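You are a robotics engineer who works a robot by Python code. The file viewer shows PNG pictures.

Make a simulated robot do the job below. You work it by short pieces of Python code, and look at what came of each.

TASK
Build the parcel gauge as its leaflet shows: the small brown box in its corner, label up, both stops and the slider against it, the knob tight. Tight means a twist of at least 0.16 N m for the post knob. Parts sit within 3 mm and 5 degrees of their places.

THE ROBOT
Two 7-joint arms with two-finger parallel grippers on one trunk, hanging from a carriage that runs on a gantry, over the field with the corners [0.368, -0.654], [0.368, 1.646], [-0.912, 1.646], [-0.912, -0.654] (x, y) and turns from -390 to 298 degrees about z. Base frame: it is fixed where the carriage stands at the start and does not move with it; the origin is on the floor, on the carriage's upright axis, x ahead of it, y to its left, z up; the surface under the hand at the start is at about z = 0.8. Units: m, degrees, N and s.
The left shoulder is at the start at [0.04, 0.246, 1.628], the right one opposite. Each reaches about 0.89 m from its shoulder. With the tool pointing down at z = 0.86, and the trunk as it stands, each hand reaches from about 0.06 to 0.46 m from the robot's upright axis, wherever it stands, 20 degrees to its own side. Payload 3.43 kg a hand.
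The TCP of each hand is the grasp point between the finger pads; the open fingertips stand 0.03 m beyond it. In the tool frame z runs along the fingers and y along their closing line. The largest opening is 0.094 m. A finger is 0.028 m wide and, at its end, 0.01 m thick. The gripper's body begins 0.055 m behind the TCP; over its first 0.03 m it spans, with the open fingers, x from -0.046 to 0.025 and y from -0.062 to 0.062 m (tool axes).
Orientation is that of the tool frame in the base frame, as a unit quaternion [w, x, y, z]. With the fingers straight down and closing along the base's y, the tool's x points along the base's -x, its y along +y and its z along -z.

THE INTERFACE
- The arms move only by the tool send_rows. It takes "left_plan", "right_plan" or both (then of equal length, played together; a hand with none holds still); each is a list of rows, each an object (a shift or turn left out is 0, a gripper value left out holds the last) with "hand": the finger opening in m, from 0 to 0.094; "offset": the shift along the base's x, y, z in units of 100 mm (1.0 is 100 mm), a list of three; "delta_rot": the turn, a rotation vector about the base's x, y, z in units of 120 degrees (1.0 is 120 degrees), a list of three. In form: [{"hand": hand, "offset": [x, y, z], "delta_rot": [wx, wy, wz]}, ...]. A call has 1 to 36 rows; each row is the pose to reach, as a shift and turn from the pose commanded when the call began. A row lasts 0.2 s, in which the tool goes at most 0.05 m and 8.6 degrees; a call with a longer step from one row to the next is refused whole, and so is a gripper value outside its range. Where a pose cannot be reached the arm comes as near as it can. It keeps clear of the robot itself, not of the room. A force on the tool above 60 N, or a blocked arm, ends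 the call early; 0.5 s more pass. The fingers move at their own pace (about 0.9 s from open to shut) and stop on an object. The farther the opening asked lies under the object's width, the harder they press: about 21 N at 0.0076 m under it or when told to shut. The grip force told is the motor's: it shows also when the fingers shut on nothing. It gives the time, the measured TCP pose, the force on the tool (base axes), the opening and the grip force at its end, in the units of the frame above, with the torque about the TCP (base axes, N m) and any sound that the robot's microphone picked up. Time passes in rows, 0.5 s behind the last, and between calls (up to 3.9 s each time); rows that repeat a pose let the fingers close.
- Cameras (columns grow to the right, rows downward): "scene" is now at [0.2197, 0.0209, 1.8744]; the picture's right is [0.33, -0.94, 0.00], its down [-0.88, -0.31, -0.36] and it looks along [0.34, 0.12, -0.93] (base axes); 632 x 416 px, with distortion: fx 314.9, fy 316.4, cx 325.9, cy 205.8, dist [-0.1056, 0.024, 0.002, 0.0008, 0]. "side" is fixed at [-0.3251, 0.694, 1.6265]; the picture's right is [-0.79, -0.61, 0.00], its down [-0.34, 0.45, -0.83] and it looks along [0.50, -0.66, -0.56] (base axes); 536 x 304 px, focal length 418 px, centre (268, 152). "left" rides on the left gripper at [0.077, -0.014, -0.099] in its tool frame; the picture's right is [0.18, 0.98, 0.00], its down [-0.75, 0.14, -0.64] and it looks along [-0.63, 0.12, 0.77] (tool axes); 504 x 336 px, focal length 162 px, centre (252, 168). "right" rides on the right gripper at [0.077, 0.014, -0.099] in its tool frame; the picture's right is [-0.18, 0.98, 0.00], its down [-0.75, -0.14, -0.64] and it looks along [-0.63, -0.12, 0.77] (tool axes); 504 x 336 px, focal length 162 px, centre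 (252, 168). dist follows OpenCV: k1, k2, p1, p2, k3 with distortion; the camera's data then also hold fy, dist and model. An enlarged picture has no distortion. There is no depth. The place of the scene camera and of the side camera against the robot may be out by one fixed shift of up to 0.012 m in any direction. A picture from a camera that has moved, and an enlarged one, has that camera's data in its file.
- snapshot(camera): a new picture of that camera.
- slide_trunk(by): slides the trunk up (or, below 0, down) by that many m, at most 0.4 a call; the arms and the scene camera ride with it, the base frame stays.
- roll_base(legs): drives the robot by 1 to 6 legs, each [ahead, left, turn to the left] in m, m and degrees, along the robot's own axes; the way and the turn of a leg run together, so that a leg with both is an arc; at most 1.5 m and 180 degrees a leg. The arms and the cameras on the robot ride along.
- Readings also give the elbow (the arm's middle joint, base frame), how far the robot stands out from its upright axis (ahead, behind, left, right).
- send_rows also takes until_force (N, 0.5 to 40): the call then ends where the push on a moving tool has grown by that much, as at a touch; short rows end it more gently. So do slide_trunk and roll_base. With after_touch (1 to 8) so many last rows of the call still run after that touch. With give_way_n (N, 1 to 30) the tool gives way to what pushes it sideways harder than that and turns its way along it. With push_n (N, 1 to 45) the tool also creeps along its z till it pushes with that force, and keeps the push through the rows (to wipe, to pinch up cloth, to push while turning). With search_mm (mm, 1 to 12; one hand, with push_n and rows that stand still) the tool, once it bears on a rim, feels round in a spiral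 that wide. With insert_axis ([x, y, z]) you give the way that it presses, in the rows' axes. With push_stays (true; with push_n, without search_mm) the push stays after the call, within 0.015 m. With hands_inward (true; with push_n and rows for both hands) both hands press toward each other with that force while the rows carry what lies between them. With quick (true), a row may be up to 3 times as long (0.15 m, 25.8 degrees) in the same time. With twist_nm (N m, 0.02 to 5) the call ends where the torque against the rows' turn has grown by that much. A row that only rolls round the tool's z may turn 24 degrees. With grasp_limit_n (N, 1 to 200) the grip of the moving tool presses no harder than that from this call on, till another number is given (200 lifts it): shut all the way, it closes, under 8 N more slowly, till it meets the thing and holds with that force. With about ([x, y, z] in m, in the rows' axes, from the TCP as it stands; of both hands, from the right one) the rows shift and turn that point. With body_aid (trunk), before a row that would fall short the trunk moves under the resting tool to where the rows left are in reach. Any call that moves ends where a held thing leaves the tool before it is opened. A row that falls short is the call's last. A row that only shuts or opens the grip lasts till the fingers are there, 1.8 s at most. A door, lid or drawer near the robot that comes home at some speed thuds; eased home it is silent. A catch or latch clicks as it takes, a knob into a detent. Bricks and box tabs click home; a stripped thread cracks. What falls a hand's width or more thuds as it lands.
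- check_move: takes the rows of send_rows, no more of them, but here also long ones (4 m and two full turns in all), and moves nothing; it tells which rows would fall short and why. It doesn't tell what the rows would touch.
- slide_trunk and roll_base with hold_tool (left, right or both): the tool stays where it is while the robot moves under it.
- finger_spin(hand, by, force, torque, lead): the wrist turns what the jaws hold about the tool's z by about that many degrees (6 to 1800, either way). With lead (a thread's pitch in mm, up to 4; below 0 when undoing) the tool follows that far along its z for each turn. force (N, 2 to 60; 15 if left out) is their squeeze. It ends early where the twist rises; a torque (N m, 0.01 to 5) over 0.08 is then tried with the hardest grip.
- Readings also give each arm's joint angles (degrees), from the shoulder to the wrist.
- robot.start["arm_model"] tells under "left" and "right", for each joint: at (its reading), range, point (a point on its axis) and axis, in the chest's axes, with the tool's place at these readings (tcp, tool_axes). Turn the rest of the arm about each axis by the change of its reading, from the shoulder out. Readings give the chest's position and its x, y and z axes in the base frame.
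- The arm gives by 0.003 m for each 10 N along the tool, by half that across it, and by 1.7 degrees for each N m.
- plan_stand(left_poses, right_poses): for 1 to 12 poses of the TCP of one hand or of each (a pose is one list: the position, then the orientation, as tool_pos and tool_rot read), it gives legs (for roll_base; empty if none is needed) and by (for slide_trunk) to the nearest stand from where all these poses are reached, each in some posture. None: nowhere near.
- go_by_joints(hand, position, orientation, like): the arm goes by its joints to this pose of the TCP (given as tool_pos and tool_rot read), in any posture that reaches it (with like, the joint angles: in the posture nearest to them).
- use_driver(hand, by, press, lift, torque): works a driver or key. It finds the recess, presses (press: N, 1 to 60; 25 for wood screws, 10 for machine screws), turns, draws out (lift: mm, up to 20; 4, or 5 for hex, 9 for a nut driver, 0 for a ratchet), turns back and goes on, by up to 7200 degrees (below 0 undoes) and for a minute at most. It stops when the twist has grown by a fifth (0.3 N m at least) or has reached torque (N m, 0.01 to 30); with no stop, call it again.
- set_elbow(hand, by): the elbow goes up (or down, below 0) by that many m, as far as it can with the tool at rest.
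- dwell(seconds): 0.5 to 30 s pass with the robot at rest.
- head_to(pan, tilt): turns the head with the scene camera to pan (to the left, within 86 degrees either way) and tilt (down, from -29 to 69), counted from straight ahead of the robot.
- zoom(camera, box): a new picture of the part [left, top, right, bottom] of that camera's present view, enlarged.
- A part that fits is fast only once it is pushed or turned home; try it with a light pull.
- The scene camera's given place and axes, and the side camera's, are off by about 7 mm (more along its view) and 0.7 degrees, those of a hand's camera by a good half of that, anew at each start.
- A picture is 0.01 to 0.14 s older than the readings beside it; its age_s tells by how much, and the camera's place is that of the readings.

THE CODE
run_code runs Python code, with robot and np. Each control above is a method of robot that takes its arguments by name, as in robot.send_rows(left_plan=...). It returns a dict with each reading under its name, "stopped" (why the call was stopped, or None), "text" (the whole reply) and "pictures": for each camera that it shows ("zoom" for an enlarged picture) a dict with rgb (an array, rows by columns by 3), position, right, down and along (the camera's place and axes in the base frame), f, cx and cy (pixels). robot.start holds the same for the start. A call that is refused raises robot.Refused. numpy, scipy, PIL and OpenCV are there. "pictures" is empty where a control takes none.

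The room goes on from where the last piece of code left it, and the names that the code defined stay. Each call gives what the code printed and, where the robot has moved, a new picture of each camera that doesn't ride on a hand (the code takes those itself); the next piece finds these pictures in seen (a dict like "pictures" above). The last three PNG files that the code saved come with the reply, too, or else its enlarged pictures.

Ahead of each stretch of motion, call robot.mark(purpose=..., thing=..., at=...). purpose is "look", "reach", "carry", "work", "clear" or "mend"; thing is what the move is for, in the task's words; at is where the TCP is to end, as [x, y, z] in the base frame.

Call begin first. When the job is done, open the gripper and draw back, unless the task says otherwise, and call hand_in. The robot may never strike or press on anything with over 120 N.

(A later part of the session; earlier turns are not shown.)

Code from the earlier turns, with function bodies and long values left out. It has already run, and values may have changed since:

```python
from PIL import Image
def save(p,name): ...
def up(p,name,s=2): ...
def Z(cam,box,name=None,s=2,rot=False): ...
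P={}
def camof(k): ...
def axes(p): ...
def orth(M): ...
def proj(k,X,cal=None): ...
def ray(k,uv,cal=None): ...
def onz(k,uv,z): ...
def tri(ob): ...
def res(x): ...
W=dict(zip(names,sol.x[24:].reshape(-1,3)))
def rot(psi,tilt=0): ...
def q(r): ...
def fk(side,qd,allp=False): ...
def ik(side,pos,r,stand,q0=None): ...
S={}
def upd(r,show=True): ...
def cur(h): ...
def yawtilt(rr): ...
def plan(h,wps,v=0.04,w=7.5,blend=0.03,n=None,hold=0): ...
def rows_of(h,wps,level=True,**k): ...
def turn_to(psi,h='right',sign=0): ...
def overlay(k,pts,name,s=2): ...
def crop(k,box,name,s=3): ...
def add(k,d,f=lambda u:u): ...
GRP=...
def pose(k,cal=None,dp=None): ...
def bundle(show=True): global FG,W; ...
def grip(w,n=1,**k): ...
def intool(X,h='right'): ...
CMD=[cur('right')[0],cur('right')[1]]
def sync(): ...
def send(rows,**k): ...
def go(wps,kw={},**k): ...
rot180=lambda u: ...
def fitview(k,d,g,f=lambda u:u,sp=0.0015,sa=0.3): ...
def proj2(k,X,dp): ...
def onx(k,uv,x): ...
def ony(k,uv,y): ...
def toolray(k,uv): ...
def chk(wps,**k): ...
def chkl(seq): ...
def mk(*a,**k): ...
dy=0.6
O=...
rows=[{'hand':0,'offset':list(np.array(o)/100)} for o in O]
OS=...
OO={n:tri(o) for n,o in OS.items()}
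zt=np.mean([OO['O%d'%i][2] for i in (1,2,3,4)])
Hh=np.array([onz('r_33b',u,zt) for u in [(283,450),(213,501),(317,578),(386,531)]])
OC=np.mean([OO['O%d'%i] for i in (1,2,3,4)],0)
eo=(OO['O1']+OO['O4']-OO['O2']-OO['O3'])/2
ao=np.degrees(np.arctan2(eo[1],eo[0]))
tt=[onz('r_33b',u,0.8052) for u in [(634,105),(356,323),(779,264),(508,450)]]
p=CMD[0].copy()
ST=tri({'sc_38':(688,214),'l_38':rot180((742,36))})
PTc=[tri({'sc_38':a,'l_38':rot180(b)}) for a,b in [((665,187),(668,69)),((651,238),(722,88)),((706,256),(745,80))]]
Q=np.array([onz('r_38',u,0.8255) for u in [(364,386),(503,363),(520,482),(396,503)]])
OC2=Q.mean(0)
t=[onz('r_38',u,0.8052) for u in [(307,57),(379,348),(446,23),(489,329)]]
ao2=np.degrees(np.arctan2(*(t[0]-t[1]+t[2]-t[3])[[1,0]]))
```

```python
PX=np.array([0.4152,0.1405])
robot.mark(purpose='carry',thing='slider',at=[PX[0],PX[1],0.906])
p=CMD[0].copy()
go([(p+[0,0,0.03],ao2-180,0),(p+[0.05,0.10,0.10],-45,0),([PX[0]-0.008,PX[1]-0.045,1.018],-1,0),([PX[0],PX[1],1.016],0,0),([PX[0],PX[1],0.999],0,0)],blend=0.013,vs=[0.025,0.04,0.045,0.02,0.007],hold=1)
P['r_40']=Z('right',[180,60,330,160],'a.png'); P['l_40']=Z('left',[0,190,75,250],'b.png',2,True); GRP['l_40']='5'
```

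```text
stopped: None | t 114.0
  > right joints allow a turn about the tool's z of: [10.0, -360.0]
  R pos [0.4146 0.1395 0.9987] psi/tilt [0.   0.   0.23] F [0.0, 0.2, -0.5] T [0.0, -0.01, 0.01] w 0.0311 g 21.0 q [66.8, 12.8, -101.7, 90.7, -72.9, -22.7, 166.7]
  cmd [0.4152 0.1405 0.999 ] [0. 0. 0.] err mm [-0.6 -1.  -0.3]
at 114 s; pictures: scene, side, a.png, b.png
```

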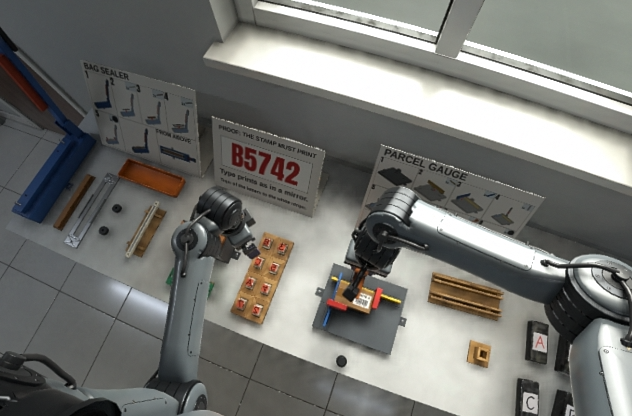

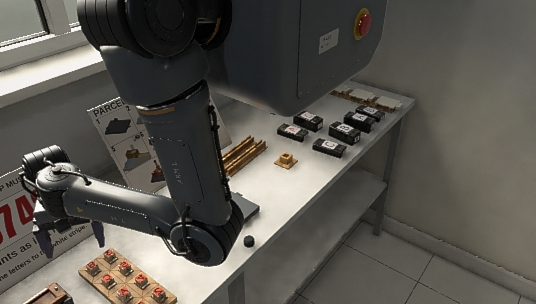

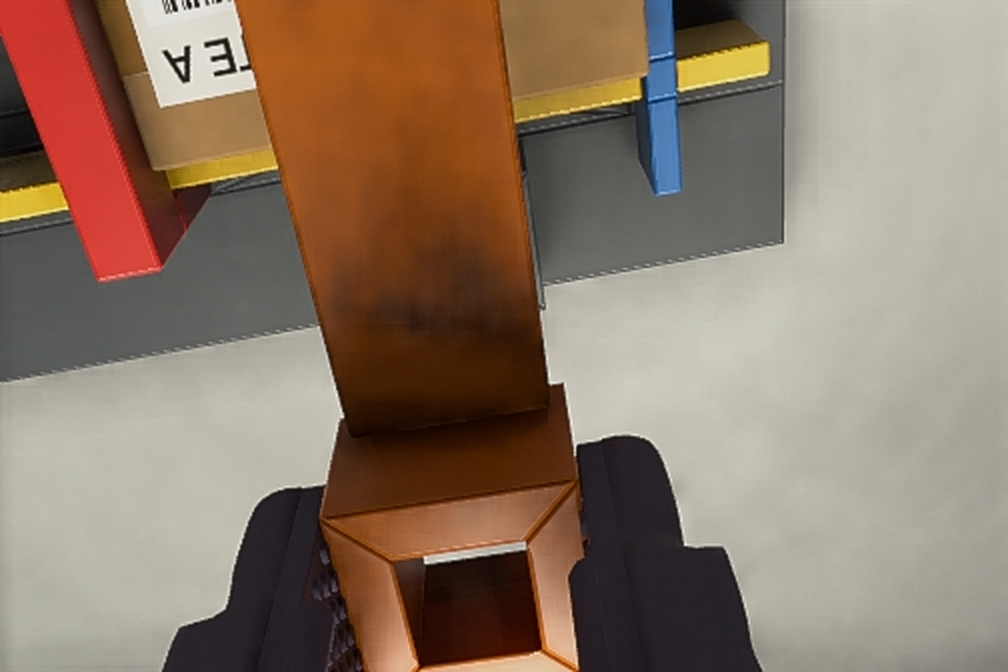

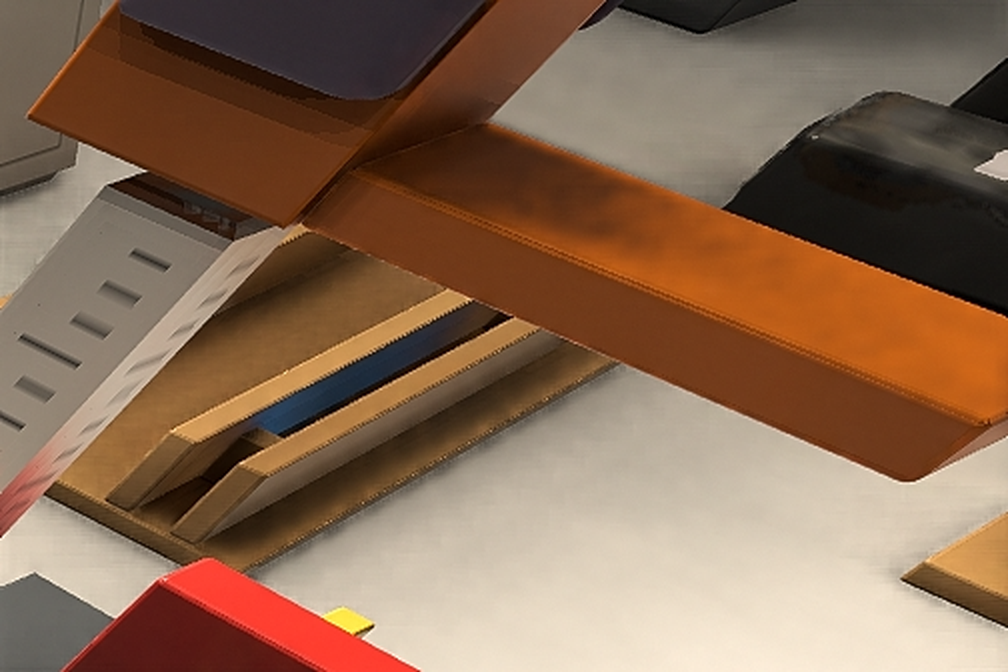

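```python
fitview('r_40',{'B_FL':(784,241),'S7':(784,81),'K2':(545,309)},'40',sp=0.001,sa=0.15)
c=tri({'r_40':(563,384),'l_40':rot180((285,228))}); print('collar -x,+y bottom',c, onz('r_40',(341,421),c[2]))
print(ony('l_40',rot180((27,118)),c[1]))
print('post',[ony('l_40',rot180(u),0.1485) for u in [(101,197),(222,250)]])
print(S['right_elbow'])
rows=[{'hand':0,'offset':[0,0,-z*10]} for z in np.arange(0.005,0.0951,0.005)]
print(robot.check_move(right_plan=rows)['text'])
```

```text
r_40 shift mm [ 1.1  0.3 -0.1] turn [ 0.01 -0.1  -0.  ] res [0.2 1.1 1. ]
collar -x,+y bottom [0.4013 0.1557 0.9509] [0.4018 0.1241 0.9509]
[0.4323 0.1557 0.9506]
post [array([0.4213, 0.1485, 0.9431]), array([0.4062, 0.1485, 0.9432])]
[0.3873, -0.1295, 1.3477]
every row is in reach
at 114 s; pictures: scene, side
```

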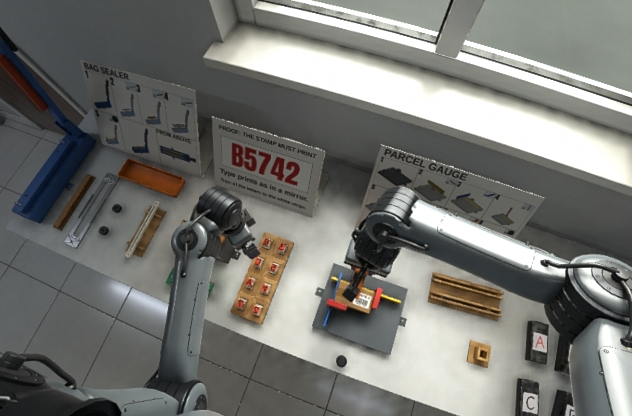

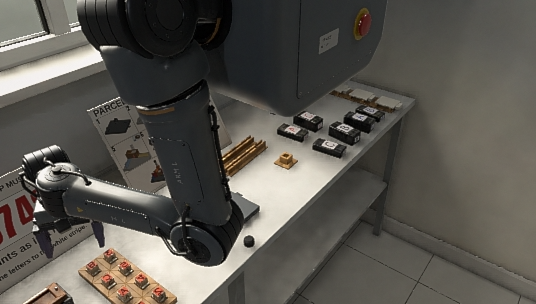

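```python
dx,dy=-2.6,0.5
O=[(-2,dy,0),(dx,dy,-1.5),(dx,dy,-4),(dx,dy,-7),(dx,dy,-11)]+[(dx,dy,-z) for z in np.arange(16,92,5)]+[(dx,dy,-93),(dx,dy,-94.3)]
rows=[{'hand':0,'offset':[float(v) for v in np.array(o)/100]} for o in O]
send(rows,until_force=6)
P['r_41']=Z('right',[150,20,360,180],'a.png'); P['l_41']=Z('left',[10,140,120,225],'b.png',2,True); GRP['l_41']='5'
```

```text
stopped: stopped in row 23 (right hand): the force on the tool changed by as much as was asked; the commanded pose now lies on the row's line, as far along as the tool got | t 119.4
  > right joints allow a turn about the tool's z of: [180.0, -350.0]
  > stopped in row 23 (right hand): the force on the tool changed by as much as was asked; the commanded pose now lies on the row's line, as far along as the tool got
  R pos [0.412  0.1413 0.9072] psi/tilt [0.   0.   0.11] F [0.2, 0.9, -0.4] T [-0.05, -0.02, -0.01] w 0.0309 g 20.9 q [59.1, 9.0, -107.1, 76.1, -61.0, -24.4, 155.4]
  cmd [0.412  0.1413 0.9072] [0.   0.   0.11] err mm [0. 0. 0.]
at 119 s; pictures: scene, side, a.png, b.png
```

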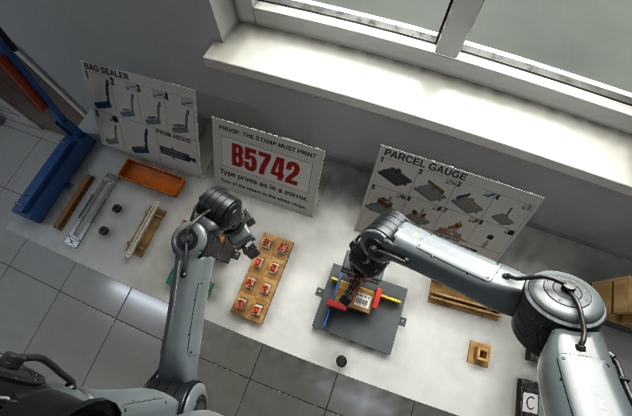

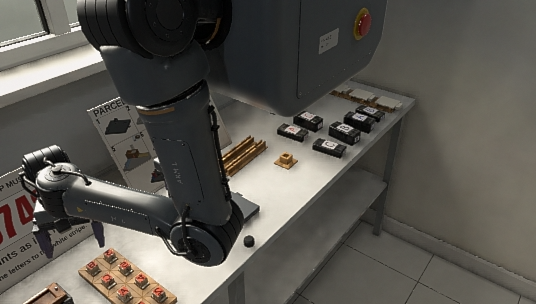

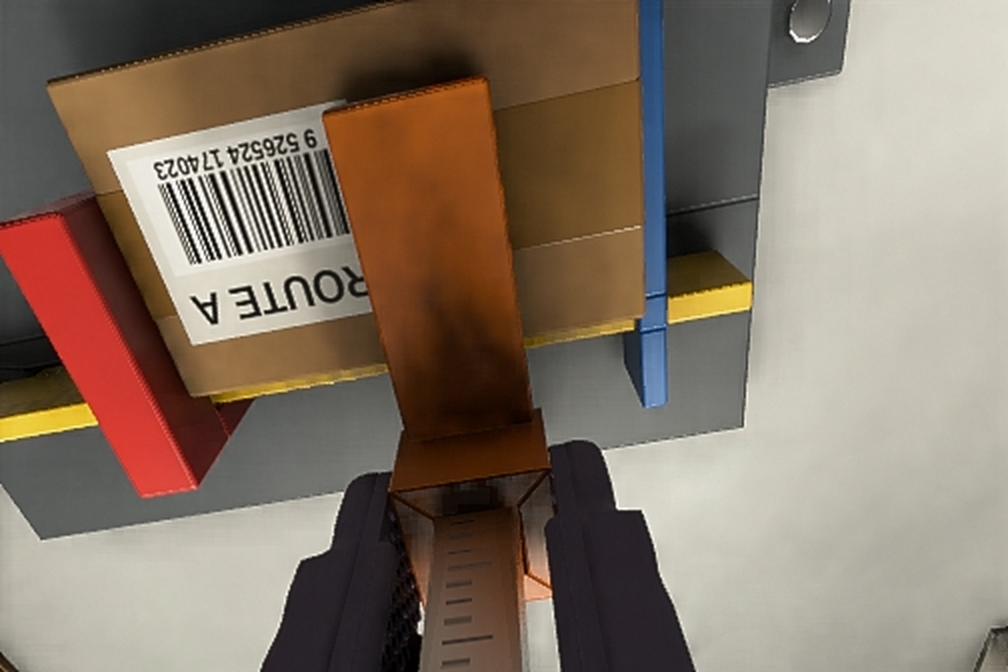

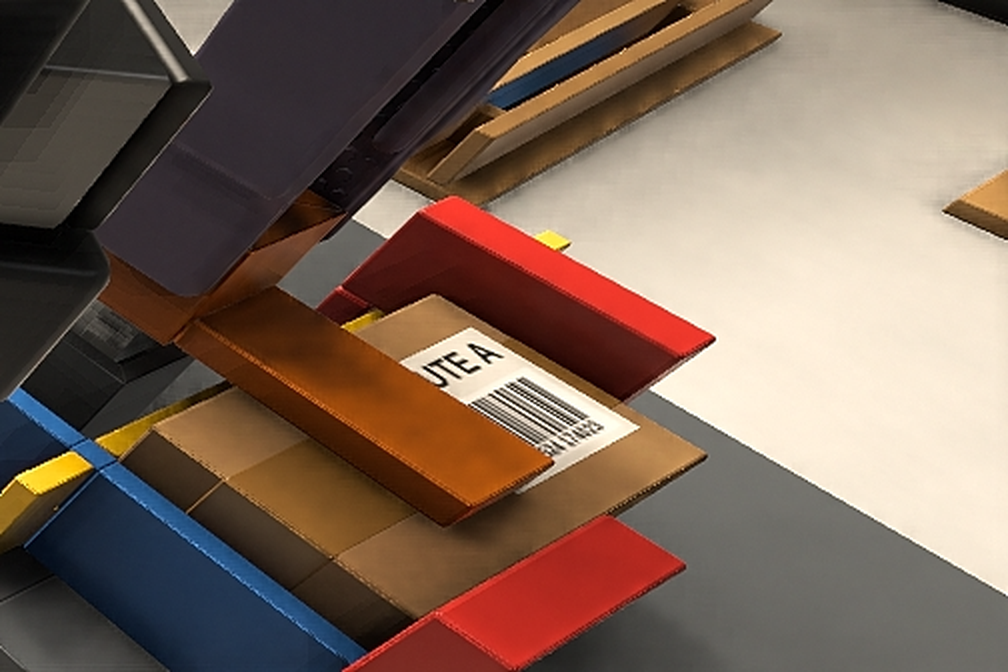

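```python
robot.mark(purpose='clear',thing='slider',at=[0.39,0.14,0.95])
grip(0.046)
P['l_42']=Z('left',[10,140,120,225],'b.png',2,True); GRP['l_42']='5'
KN=W['knob'].copy(); p=CMD[0].copy()
robot.mark(purpose='reach',thing='knob',at=[KN[0],KN[1],0.832])
go([(p+[-0.004,0,0.022],0,0.046),(p+[-0.05,-0.003,0.032],0,0.046),([0.25,0.115,0.925],0,0.05),([KN[0],KN[1],0.885],0,0.05),([KN[0],KN[1],0.86],0,0.05)],blend=0.012,vs=[0.02,0.03,0.04,0.035,0.014])
P['r_43']=Z('right',[190,70,310,150],'a.png'); overlay('r_43',[KN],'a.png'); P['l_43']=Z('left',[0,130,135,250],'c.png',2,True); GRP['l_43']='5'
P['sc_43']=Z('scene',[325,255,400,320],'b.png')
```

```text
stopped: None | t 120.1
  > right joints allow a turn about the tool's z of: [180.0, -350.0]
  R pos [0.412  0.1413 0.9072] psi/tilt [0.   0.   0.11] F [-0.1, 0.7, -1.1] T [0.01, -0.01, 0.0] w 0.0461 g 0.0 q [59.1, 9.0, -107.1, 76.1, -61.0, -24.4, 155.4]
  cmd [0.412  0.1413 0.9072] [0.   0.   0.11] err mm [0. 0. 0.]
stopped: None | t 123.0
  > right joints allow a turn about the tool's z of: [190.0, -360.0]
  R pos [0.1886 0.1087 0.8594] psi/tilt [-0.11  0.11 -0.  ] F [-0.6, -0.9, -0.2] T [-0.01, 0.01, 0.01] w 0.0497 g 0.1 q [31.8, 21.6, -101.8, 97.2, -55.4, -56.7, 152.8]
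  cmd [0.1893 0.1081 0.86  ] [0. 0. 0.] err mm [-0.7  0.6 -0.6]
at 123 s; pictures: scene, side, a.png, c.png, b.png
```

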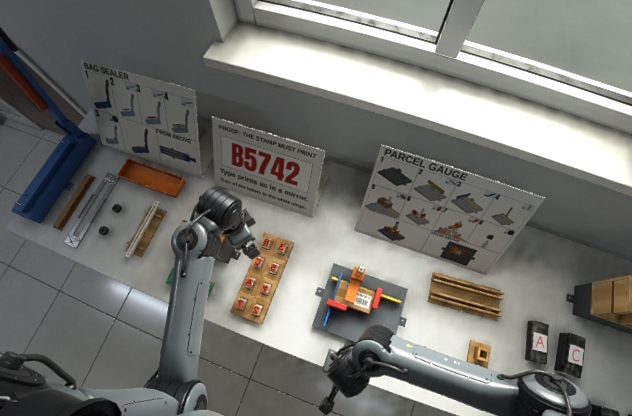

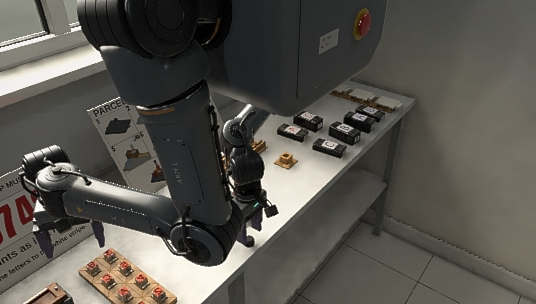

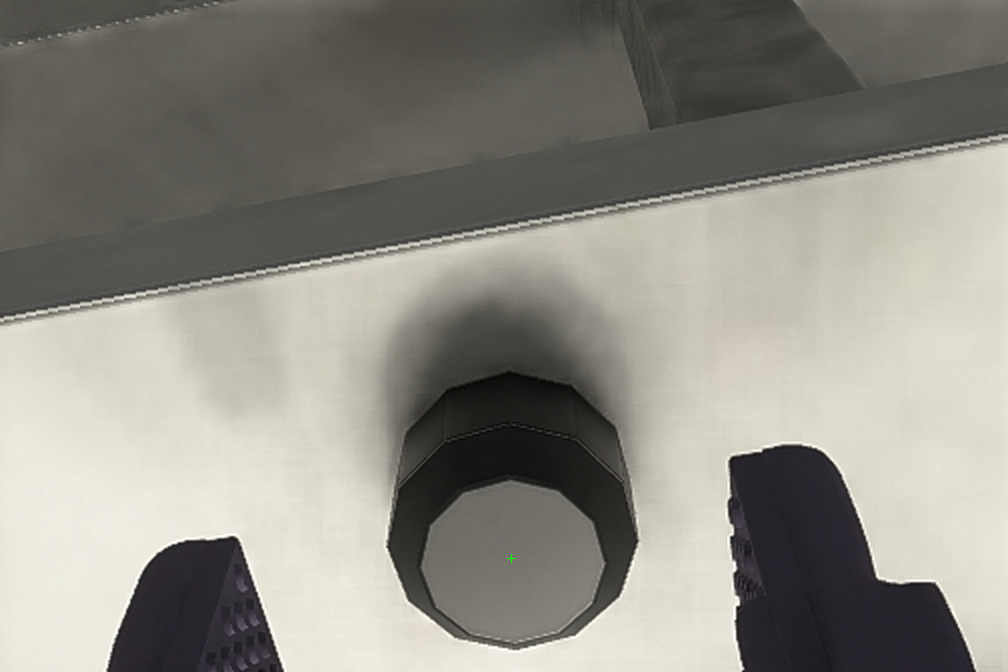

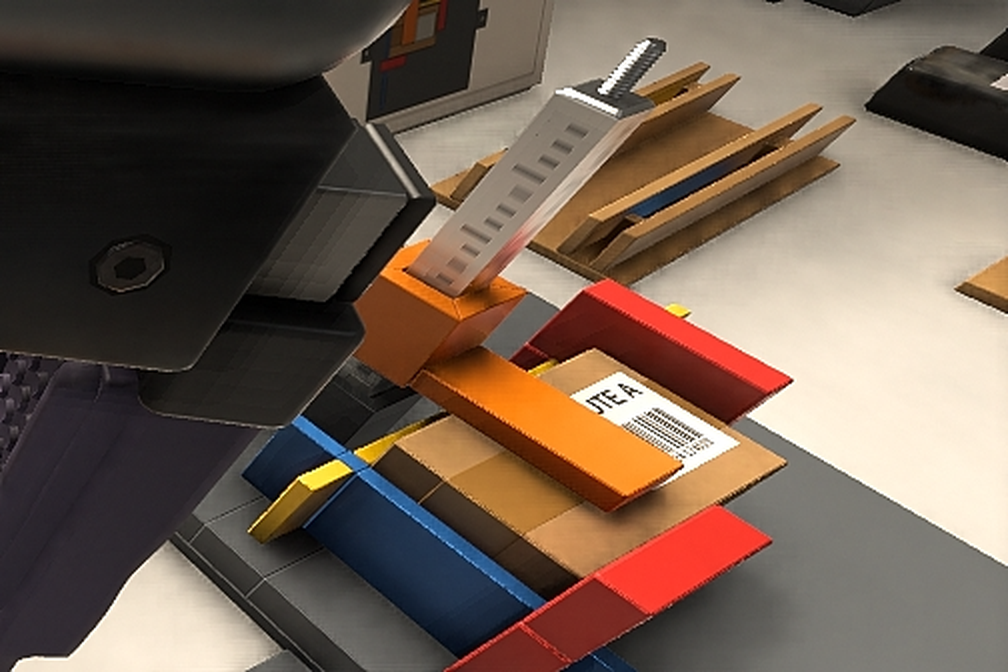

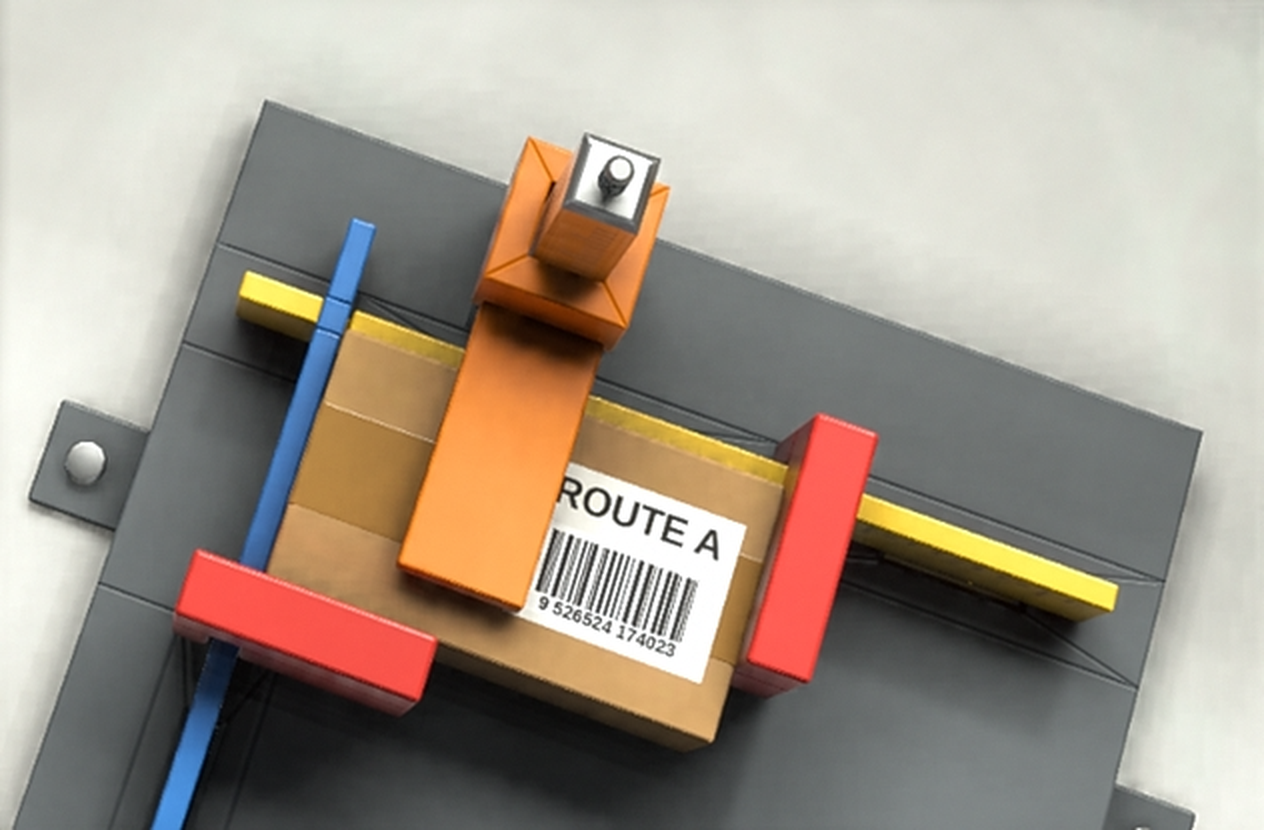

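```python
fitview('sc_43',{'B_FL':(265,100),'B_FR':(1202,431),'S1':(1164,581),'S2':(1136,687),'S7':(217,243),'S8':(183,343)},'43s')
for n,a,b in [('tongue +y',(398,564),(626,499)),('tongue -y',(523,608),(683,466)),('collar +y',(478,282),(459,321)),('collar -y',(627,330),(526,291)),('box',(714,740),(788,465)),('stud',(620,169),(654,44)),('stop1',(810,682),(794,380)),('stop2',(418,702),(773,541))]:
    print(n,tri({'sc_43':a,'l_43':rot180(b)}))
V=np.array([onz('r_43',u,0.8174) for u in [(511,477),(557,489),(593,519),(606,561),(597,601),(563,631),(515,643),(466,633),(432,604),(420,564),(431,522),(465,490)]]); kc=V.mean(0); print(kc,np.linalg.norm(V-kc,axis=1).mean(),np.degrees(np.arctan2(*(V-kc)[:,[1,0]].T))%30)
V2=np.array([onz('r_43',u,0.812) for u in [(388,545),(638,541),(511,423)]]); print(V2,np.linalg.norm(V2[0]-V2[1]))
```

```text
sc_43 shift mm [ 0.2 -0.1 -1.2] turn [ 0.    0.   -0.02] res [1.1 0.6 1.  0.4 1.  0.7]
tongue +y [0.3393 0.1555 0.8669]
tongue -y [0.3397 0.1278 0.8668]
collar +y [0.3984 0.1582 0.8855]
collar -y [0.3992 0.1253 0.8852]
box [0.3283 0.0812 0.8566]
stud [0.4149 0.1407 0.9593]
stop1 [0.3451 0.0673 0.8711]
stop2 [0.3142 0.1431 0.8715]
[0.1901 0.1081 0.8174] 0.010884231697865255 [21.1247 22.1355 21.7789 21.3932 22.9708 23.0628 21.1895 19.1661 19.7087 20.7321 20.6203 20.2348]
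[[0.1881 0.0933 0.812 ]
 [0.1927 0.1228 0.812 ]
 [0.1755 0.1105 0.812 ]] 0.02992466707908378
at 123 s; pictures: none, as the robot has not moved
```

```python
P['l_44']=Z('left',[30,150,95,200],'a.png',2,True); GRP['l_44']='5'
Image.fromarray(P['l_42']['rgb']).resize((1008,672),Image.LANCZOS).rotate(180).save('b.png')
P['sc_44']=Z('scene',[340,275,380,312],'c.png'); GRP['sc_44']='43s'
print('tongue thickness in r_33b',[onz('r_33b',u,z) for u,z in [((634,105),0.8052),((648,86),0.7984),((779,264),0.8052),((790,243),0.7984)]])
print(tri({'r_33b':(779,264),'r_38':(446,23),'sc_stops':(768,524)}),tri({'r_33b':(634,105),'r_38':(307,57),'sc_stops':(802,631),'sd_stops':(883,125)}))
o=onz('sd_stops',(882,144),0.7984); print(o,ony('sd_stops',(883,125),o[1]))
```

```text
tongue thickness in r_33b [array([ 0.2063, -0.2347,  0.8052]), array([ 0.2062, -0.2348,  0.7984]), array([ 0.229 , -0.2201,  0.8052]), array([ 0.229 , -0.22  ,  0.7984])]
[ 0.229  -0.2196  0.8061] [ 0.2062 -0.2346  0.8065]
[ 0.2067 -0.236   0.7984] [ 0.2069 -0.236   0.8053]
at 123 s; pictures: a.png, b.png, c.png
```

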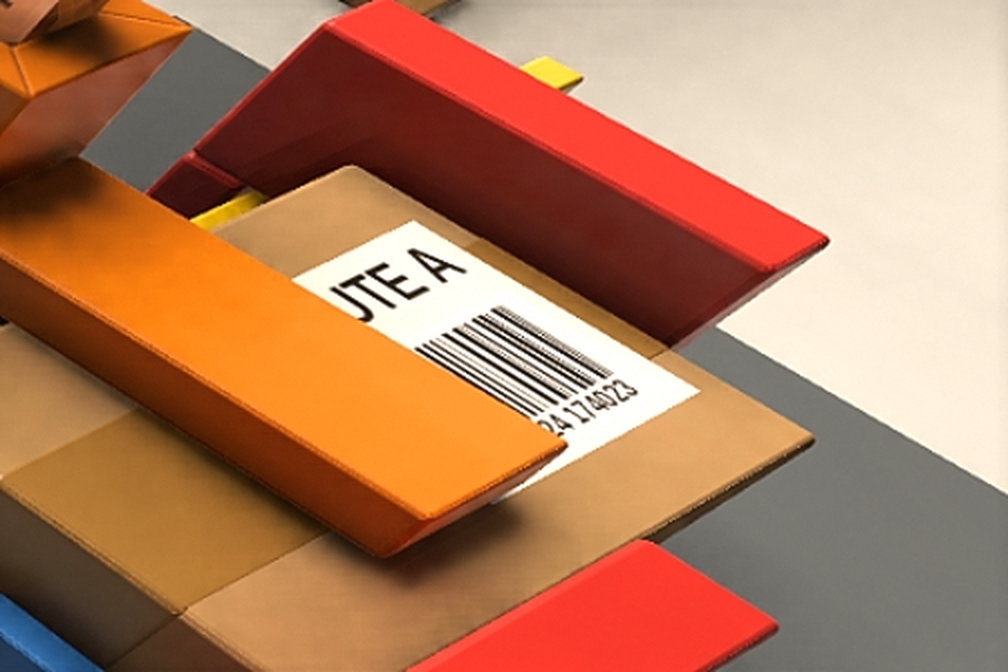

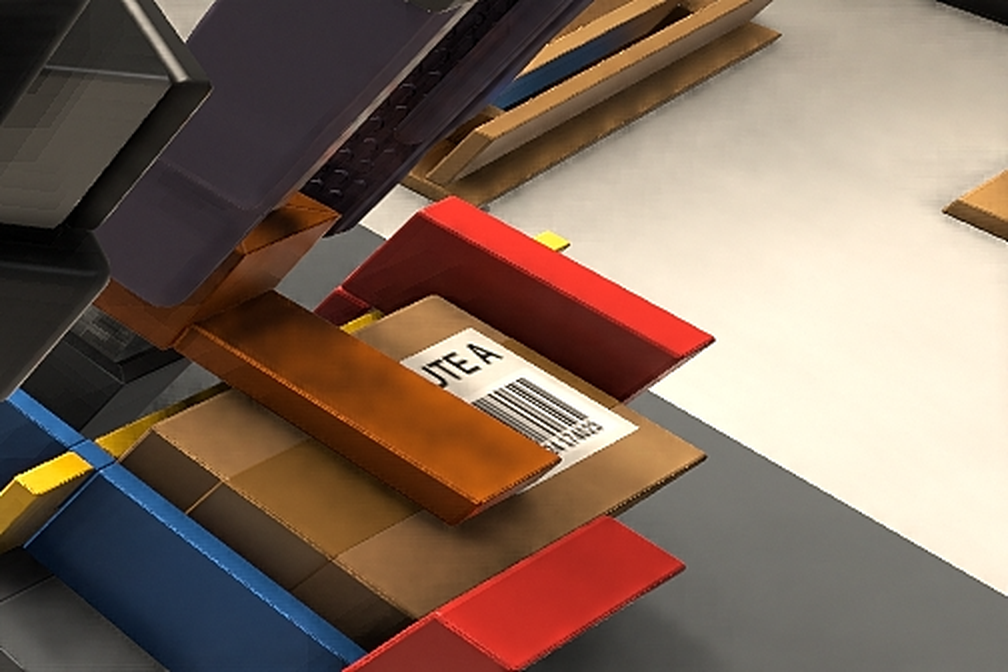

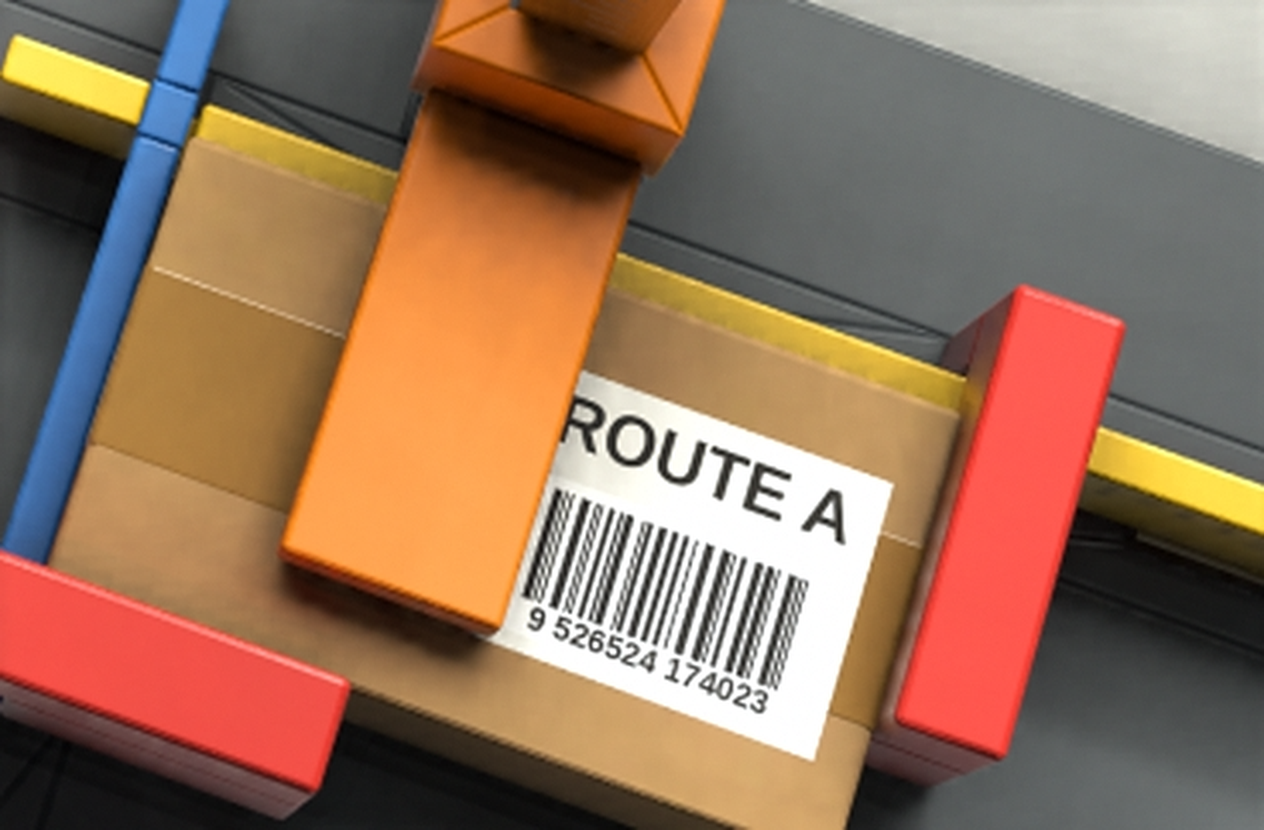

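```python
for n,a,b in [('label1',(815,761),(700,391)),('label2',(892,485),(414,221)),('tongue+y',(280,550),(425,519)),('tongue-y',(498,627),(567,447)),('collar-y',(684,133),(193,29)),('collar+y',(434,48),(28,96)),('tape',(872,731),(668,351))]:
    print(n,tri({'sc_44':a,'l_44':rot180(b)}))
e=[onz('sc_44',u,0.866) for u in [(280,550),(428,95)]]; print(e)
print('bottom edge',ony('l_44',rot180((383,560)),e[0][1]),ony('l_44',rot180((0,318)),e[1][1]),'top edge',ony('l_44',rot180((425,519)),e[0][1]),ony('l_44',rot180((0,256)),e[1][1]))
```

```text
label1 [0.3386 0.0869 0.858 ]
label2 [0.3724 0.0872 0.8583]
tongue+y [0.3396 0.1555 0.8674]
tongue-y [0.3395 0.1281 0.8671]
collar-y [0.3992 0.1253 0.8853]
collar+y [0.3992 0.1568 0.8852]
tape [0.3443 0.0813 0.8572]
[array([0.3396, 0.1555, 0.866 ]), array([0.3969, 0.1552, 0.866 ])]
bottom edge [0.3388 0.1555 0.8605] [0.3841 0.1552 0.8582] top edge [0.3397 0.1555 0.8674] [0.3892 0.1552 0.8651]
at 123 s; pictures: none, as the robot has not moved
```

```python
go([([0.1904,0.1078,0.8318],6.2,0.04)],v=0.015)
grip(0.0)
P['r_45']=Z('right',[190,80,310,160],'a.png')
if 0.025<S['right_grip_width']<0.032:
    SP=np.array([0.4149,0.1407])
    robot.mark(purpose='carry',thing='knob',at=[SP[0],SP[1],0.992])
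    p=CMD[0].copy()
    go([(p+[0.005,0,0.035],6.2,0),([0.30,0.125,0.97],3,0),([SP[0]-0.035,SP[1]-0.003,1.012],0,0),([SP[0],SP[1],1.010],0,0),([SP[0],SP[1],0.997],0,0)],blend=0.013,vs=[0.025,0.04,0.04,0.02,0.007],hold=1)
    P['r_46']=Z('right',[190,80,310,160],'b.png'); P['l_46']=Z('left',[10,205,85,260],'c.png',2,True); GRP['l_46']='5'
```

```text
stopped: None | t 124.3
  > right joints allow a turn about the tool's z of: [190.0, -350.0]
  R pos [0.1897 0.1071 0.8312] psi/tilt [6.07 0.11 0.12] F [0.1, -0.1, -0.3] T [-0.01, -0.01, -0.01] w 0.04 g 0.1 q [33.0, 20.0, -106.6, 91.8, -47.3, -53.0, 142.4]
  cmd [0.1904 0.1078 0.8318] [6.2 0.  0. ] err mm [-0.7 -0.7 -0.6]
stopped: None | t 125.0
  > right joints allow a turn about the tool's z of: [190.0, -350.0]
  R pos [0.1897 0.1071 0.8312] psi/tilt [6.07 0.11 0.12] F [0.0, -0.1, 0.6] T [-0.01, 0.0, -0.01] w 0.0285 g 21.1 q [33.1, 20.0, -106.6, 91.8, -47.3, -52.9, 142.4]
  cmd [0.1904 0.1078 0.8318] [6.2 0.  0. ] err mm [-0.7 -0.7 -0.6]
stopped: None | t 128.1
  > right joints allow a turn about the tool's z of: [10.0, -360.0]
  R pos [0.4162 0.1403 0.9971] psi/tilt [-0.11  0.11  0.34] F [0.6, -0.2, -0.4] T [-0.04, 0.0, 0.01] w 0.0284 g 21.2 q [65.9, 12.9, -101.0, 90.1, -73.1, -23.3, 166.0]
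  cmd [0.4149 0.1407 0.997 ] [-0.  0.  0.] err mm [ 1.3 -0.4  0.1]
at 128 s; pictures: scene, side, a.png, b.png, c.png
```

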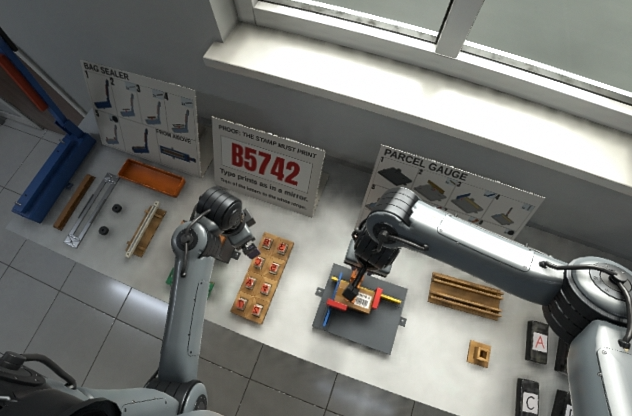

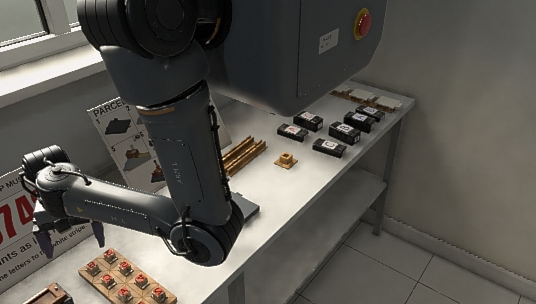

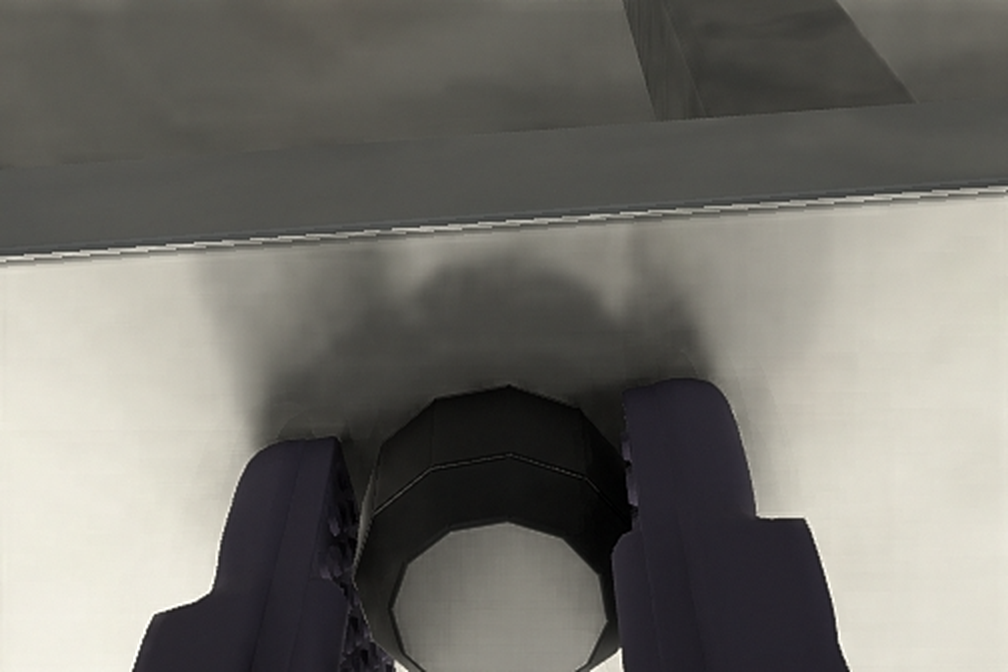

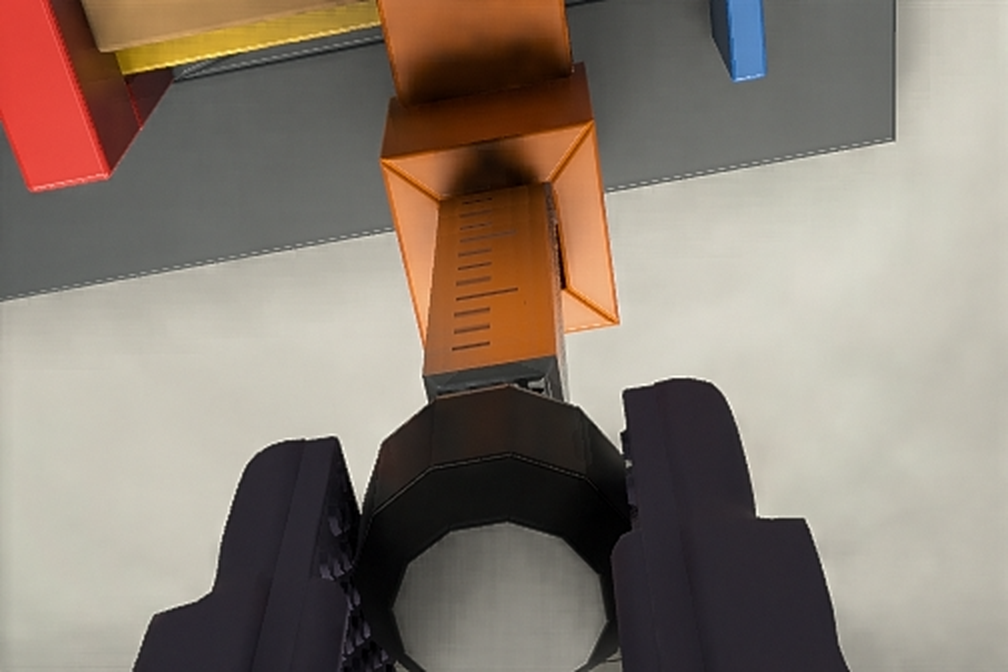

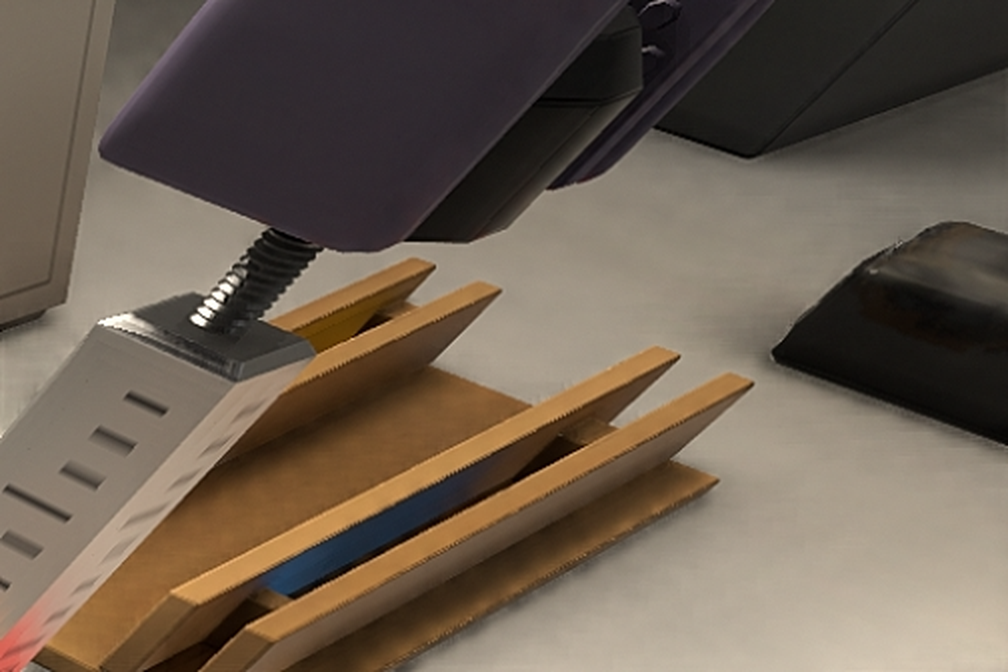

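```python
GRP['r_46']='46'
def cen(k,pts,z): return np.mean([onz(k,u,z) for u in pts],0)
dz=S['right_tool_pos'][2]-0.8312
pf=[onz('r_46',u,0.9432) for u in [(425,377),(556,355)]]; print('post front',pf,'collar',[onz('r_46',u,0.8853) for u in [(381,161),(595,121),(620,323)]])
kv=[onz('r_46',u,0.7984+dz) for u in [(436,398),(510,384),(577,406)]]; print('knob bottom',kv)
kt=[onz('r_46',u,0.8174+dz) for u in [(506,522),(447,532),(406,565),(391,609),(563,540),(599,576),(609,620)]]
def circ(Q):
    Q=np.array(Q)[:,:2]; A=np.c_[2*Q,np.ones(len(Q))]; s=np.linalg.lstsq(A,(Q**2).sum(1),rcond=None)[0]; return s[:2],np.sqrt(s[2]+s[0]**2+s[1]**2)
print('knob top',circ(kt))
print('left: stud base',ony('l_46',rot180((218,325)),0.1407),'stud top',ony('l_46',rot180((291,238)),0.1407),'post',[ony('l_46',rot180(u),0.1487) for u in [(97,326),(238,385)]])
for b,a in [((470,241),(510,384)),((510,228),(436,398)),((405,241),(577,406))]: print(tri({'r_46':a,'l_46':rot180(b)}))
print('finger +y tip',[ony('l_46',rot180(u),0.1403+0.0142+0.009) for u in [(98,155),(345,256)]])
```

```text
post front [array([0.4067, 0.1323, 0.9432]), array([0.4067, 0.148 , 0.9432])] collar [array([0.3983, 0.1248, 0.8853]), array([0.3982, 0.1567, 0.8853]), array([0.4292, 0.1565, 0.8853])]
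knob bottom [array([0.3997, 0.1359, 0.9643]), array([0.3995, 0.1438, 0.9643]), array([0.4031, 0.1502, 0.9643])]
knob top (array([0.4149, 0.1399]), np.float64(0.010839946988690827))
left: stud base [0.4141 0.1407 0.9462] stud top [0.4144 0.1407 0.9567] post [array([0.4218, 0.1487, 0.9441]), array([0.4059, 0.1487, 0.9445])]
[0.4    0.1437 0.9633]
[0.4001 0.1358 0.9632]
[0.4033 0.1501 0.9635]
finger +y tip [array([0.4287, 0.1635, 0.9649]), array([0.4028, 0.1635, 0.9646])]
at 128 s; pictures: none, as the robot has not moved
```

```python
rows=[{'hand':0,'offset':[0,0.002,-z/100]} for z in (2,4,6,8,10,12,14,16,18,20)]
send(rows,until_force=4)
P['r_47']=Z('right',[190,80,310,160],'b.png'); P['l_47']=Z('left',[10,205,85,260],'c.png',2,True); GRP['l_47']='5'
```

```text
stopped: stopped in row 9 (right hand): the force on the tool changed by as much as was asked; the commanded pose now lies on the row's line, as far along as the tool got | t 130.4
  > right joints allow a turn about the tool's z of: [10.0, -360.0]
  > stopped in row 9 (right hand): the force on the tool changed by as much as was asked; the commanded pose now lies on the row's line, as far along as the tool got
  R pos [0.4158 0.1405 0.9834] psi/tilt [-0.11  0.23  0.34] F [-0.3, -0.3, 0.4] T [-0.01, 0.02, -0.01] w 0.0284 g 20.9 q [65.2, 12.3, -102.5, 88.2, -70.9, -23.4, 164.5]
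  cmd [0.4158 0.1405 0.9834] [-0.11  0.23  0.34] err mm [0. 0. 0.]
at 130 s; pictures: scene, side, b.png, c.png
```

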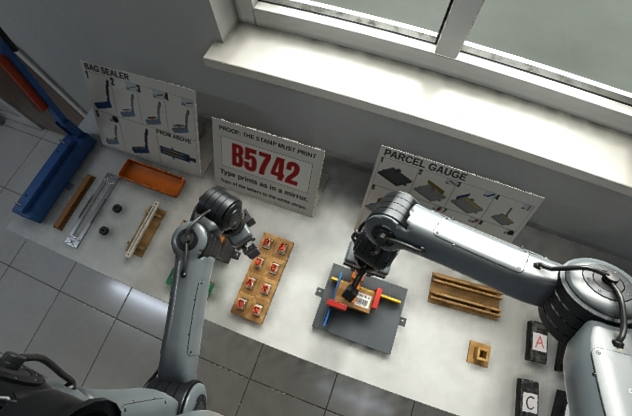

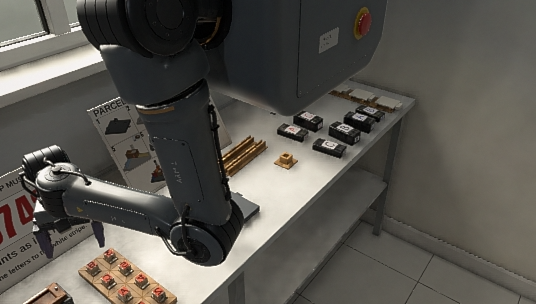

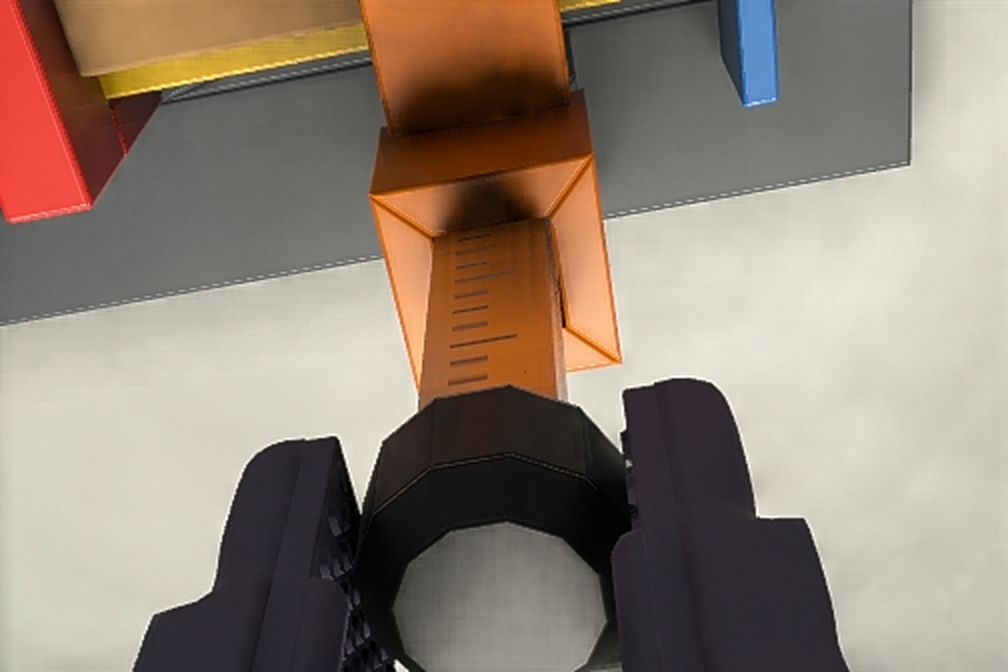

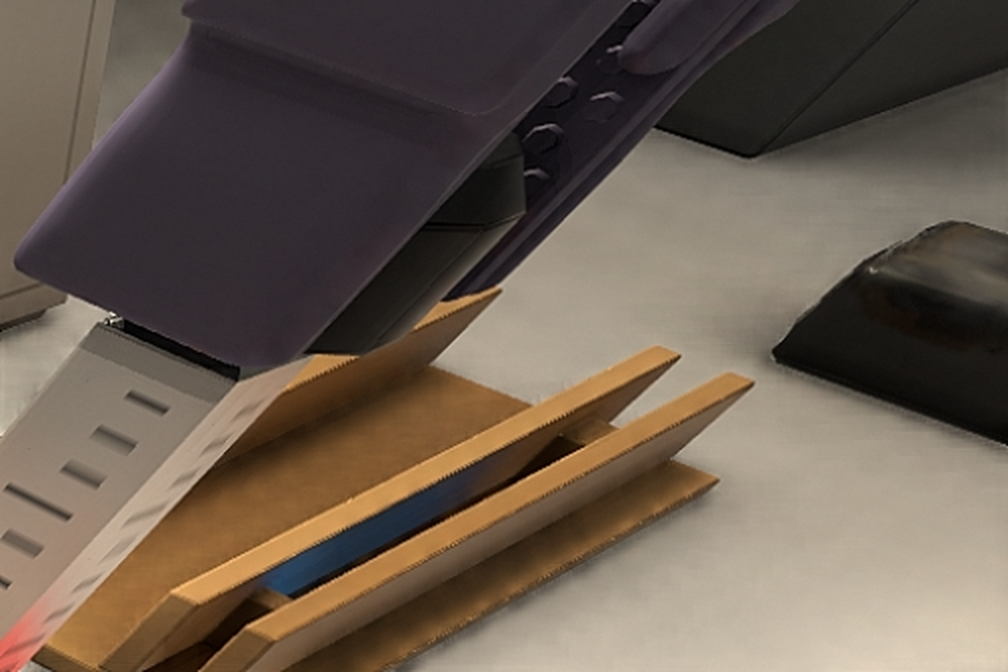

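```python
robot.mark(purpose='work',thing='post knob',at=[0.415,0.1405,0.979])
r=robot.finger_spin(hand='right',by=1800,force=15,torque=0.22,lead=1.0); upd(r); sync(); print(r['text'][:1500])
P['r_48']=Z('right',[190,80,310,160],'b.png'); P['l_48']=Z('left',[10,205,85,260],'c.png',2,True); GRP['l_48']='5'
```

```text
stopped: None | t 189.2
  > fingers rolled: 890.0
  > strokes: 6
  R pos [0.4151 0.1413 0.9806] psi/tilt [ 9.52  0.26 -0.32] F [0.0, -0.1, 0.2] T [-0.03, 0.01, 0.01] w 0.0447 g 0.1 q [50.9, 12.7, -82.5, 84.0, -83.3, -37.4, 147.1]
time_s: 189.2
left_tool_pos: [0.3893, 0.4485, 0.9695]
left_tool_rot: [0.001, 0.302, 0.953, 0.002]
left_contact_force: [-0.6, 0.2, 0.4]
left_mean force: [0.2, -0.1, 0.01]
left_torque: [-0.02, -0.01, 0.0]
left_grip_width: 0.0941
left_grasp_force: 0.0
left_joint angles: [-11.5, -6.9, 17.1, 109.0, -29.1, -96.6, -24.3]
left_elbow: [0.0445, 0.3761, 1.1503]
right_tool_pos: [0.4151, 0.1413, 0.9806]
right_tool_rot: [-0.002, -0.083, 0.997, -0.003]
right_contact_force: [0.0, -0.1, 0.2]
right_mean force: [-0.04, -0.33, -0.26]
right_torque: [-0.03, 0.01, 0.01]
right_grip_width: 0.0447
right_grasp_force: 0.1
right_joint angles: [50.9, 12.7, -82.5, 84.0, -83.3, -37.4, 147.1]
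right_elbow: [0.341, -0.1308, 1.2815]
trunk travel left (down, up): [-0.642, 0.139]
robot x, y, heading: [0.0386, 0.1572, -0.2]
stands out: [0.487, 0.094, 0.349, 0.359]
chest position: [0.038, 0.1597, 1.4882]
chest axes: [[1.0, -0.0009, 0.0], [0.0009, 1.0, 0.0], [0.0, 0.0, 1.0]]
head pan, tilt: [19.4, 68.8]
fingers rolled: 890.0
strokes: 6
at 189 s; pictures: scene, side, b.png, c.png
```

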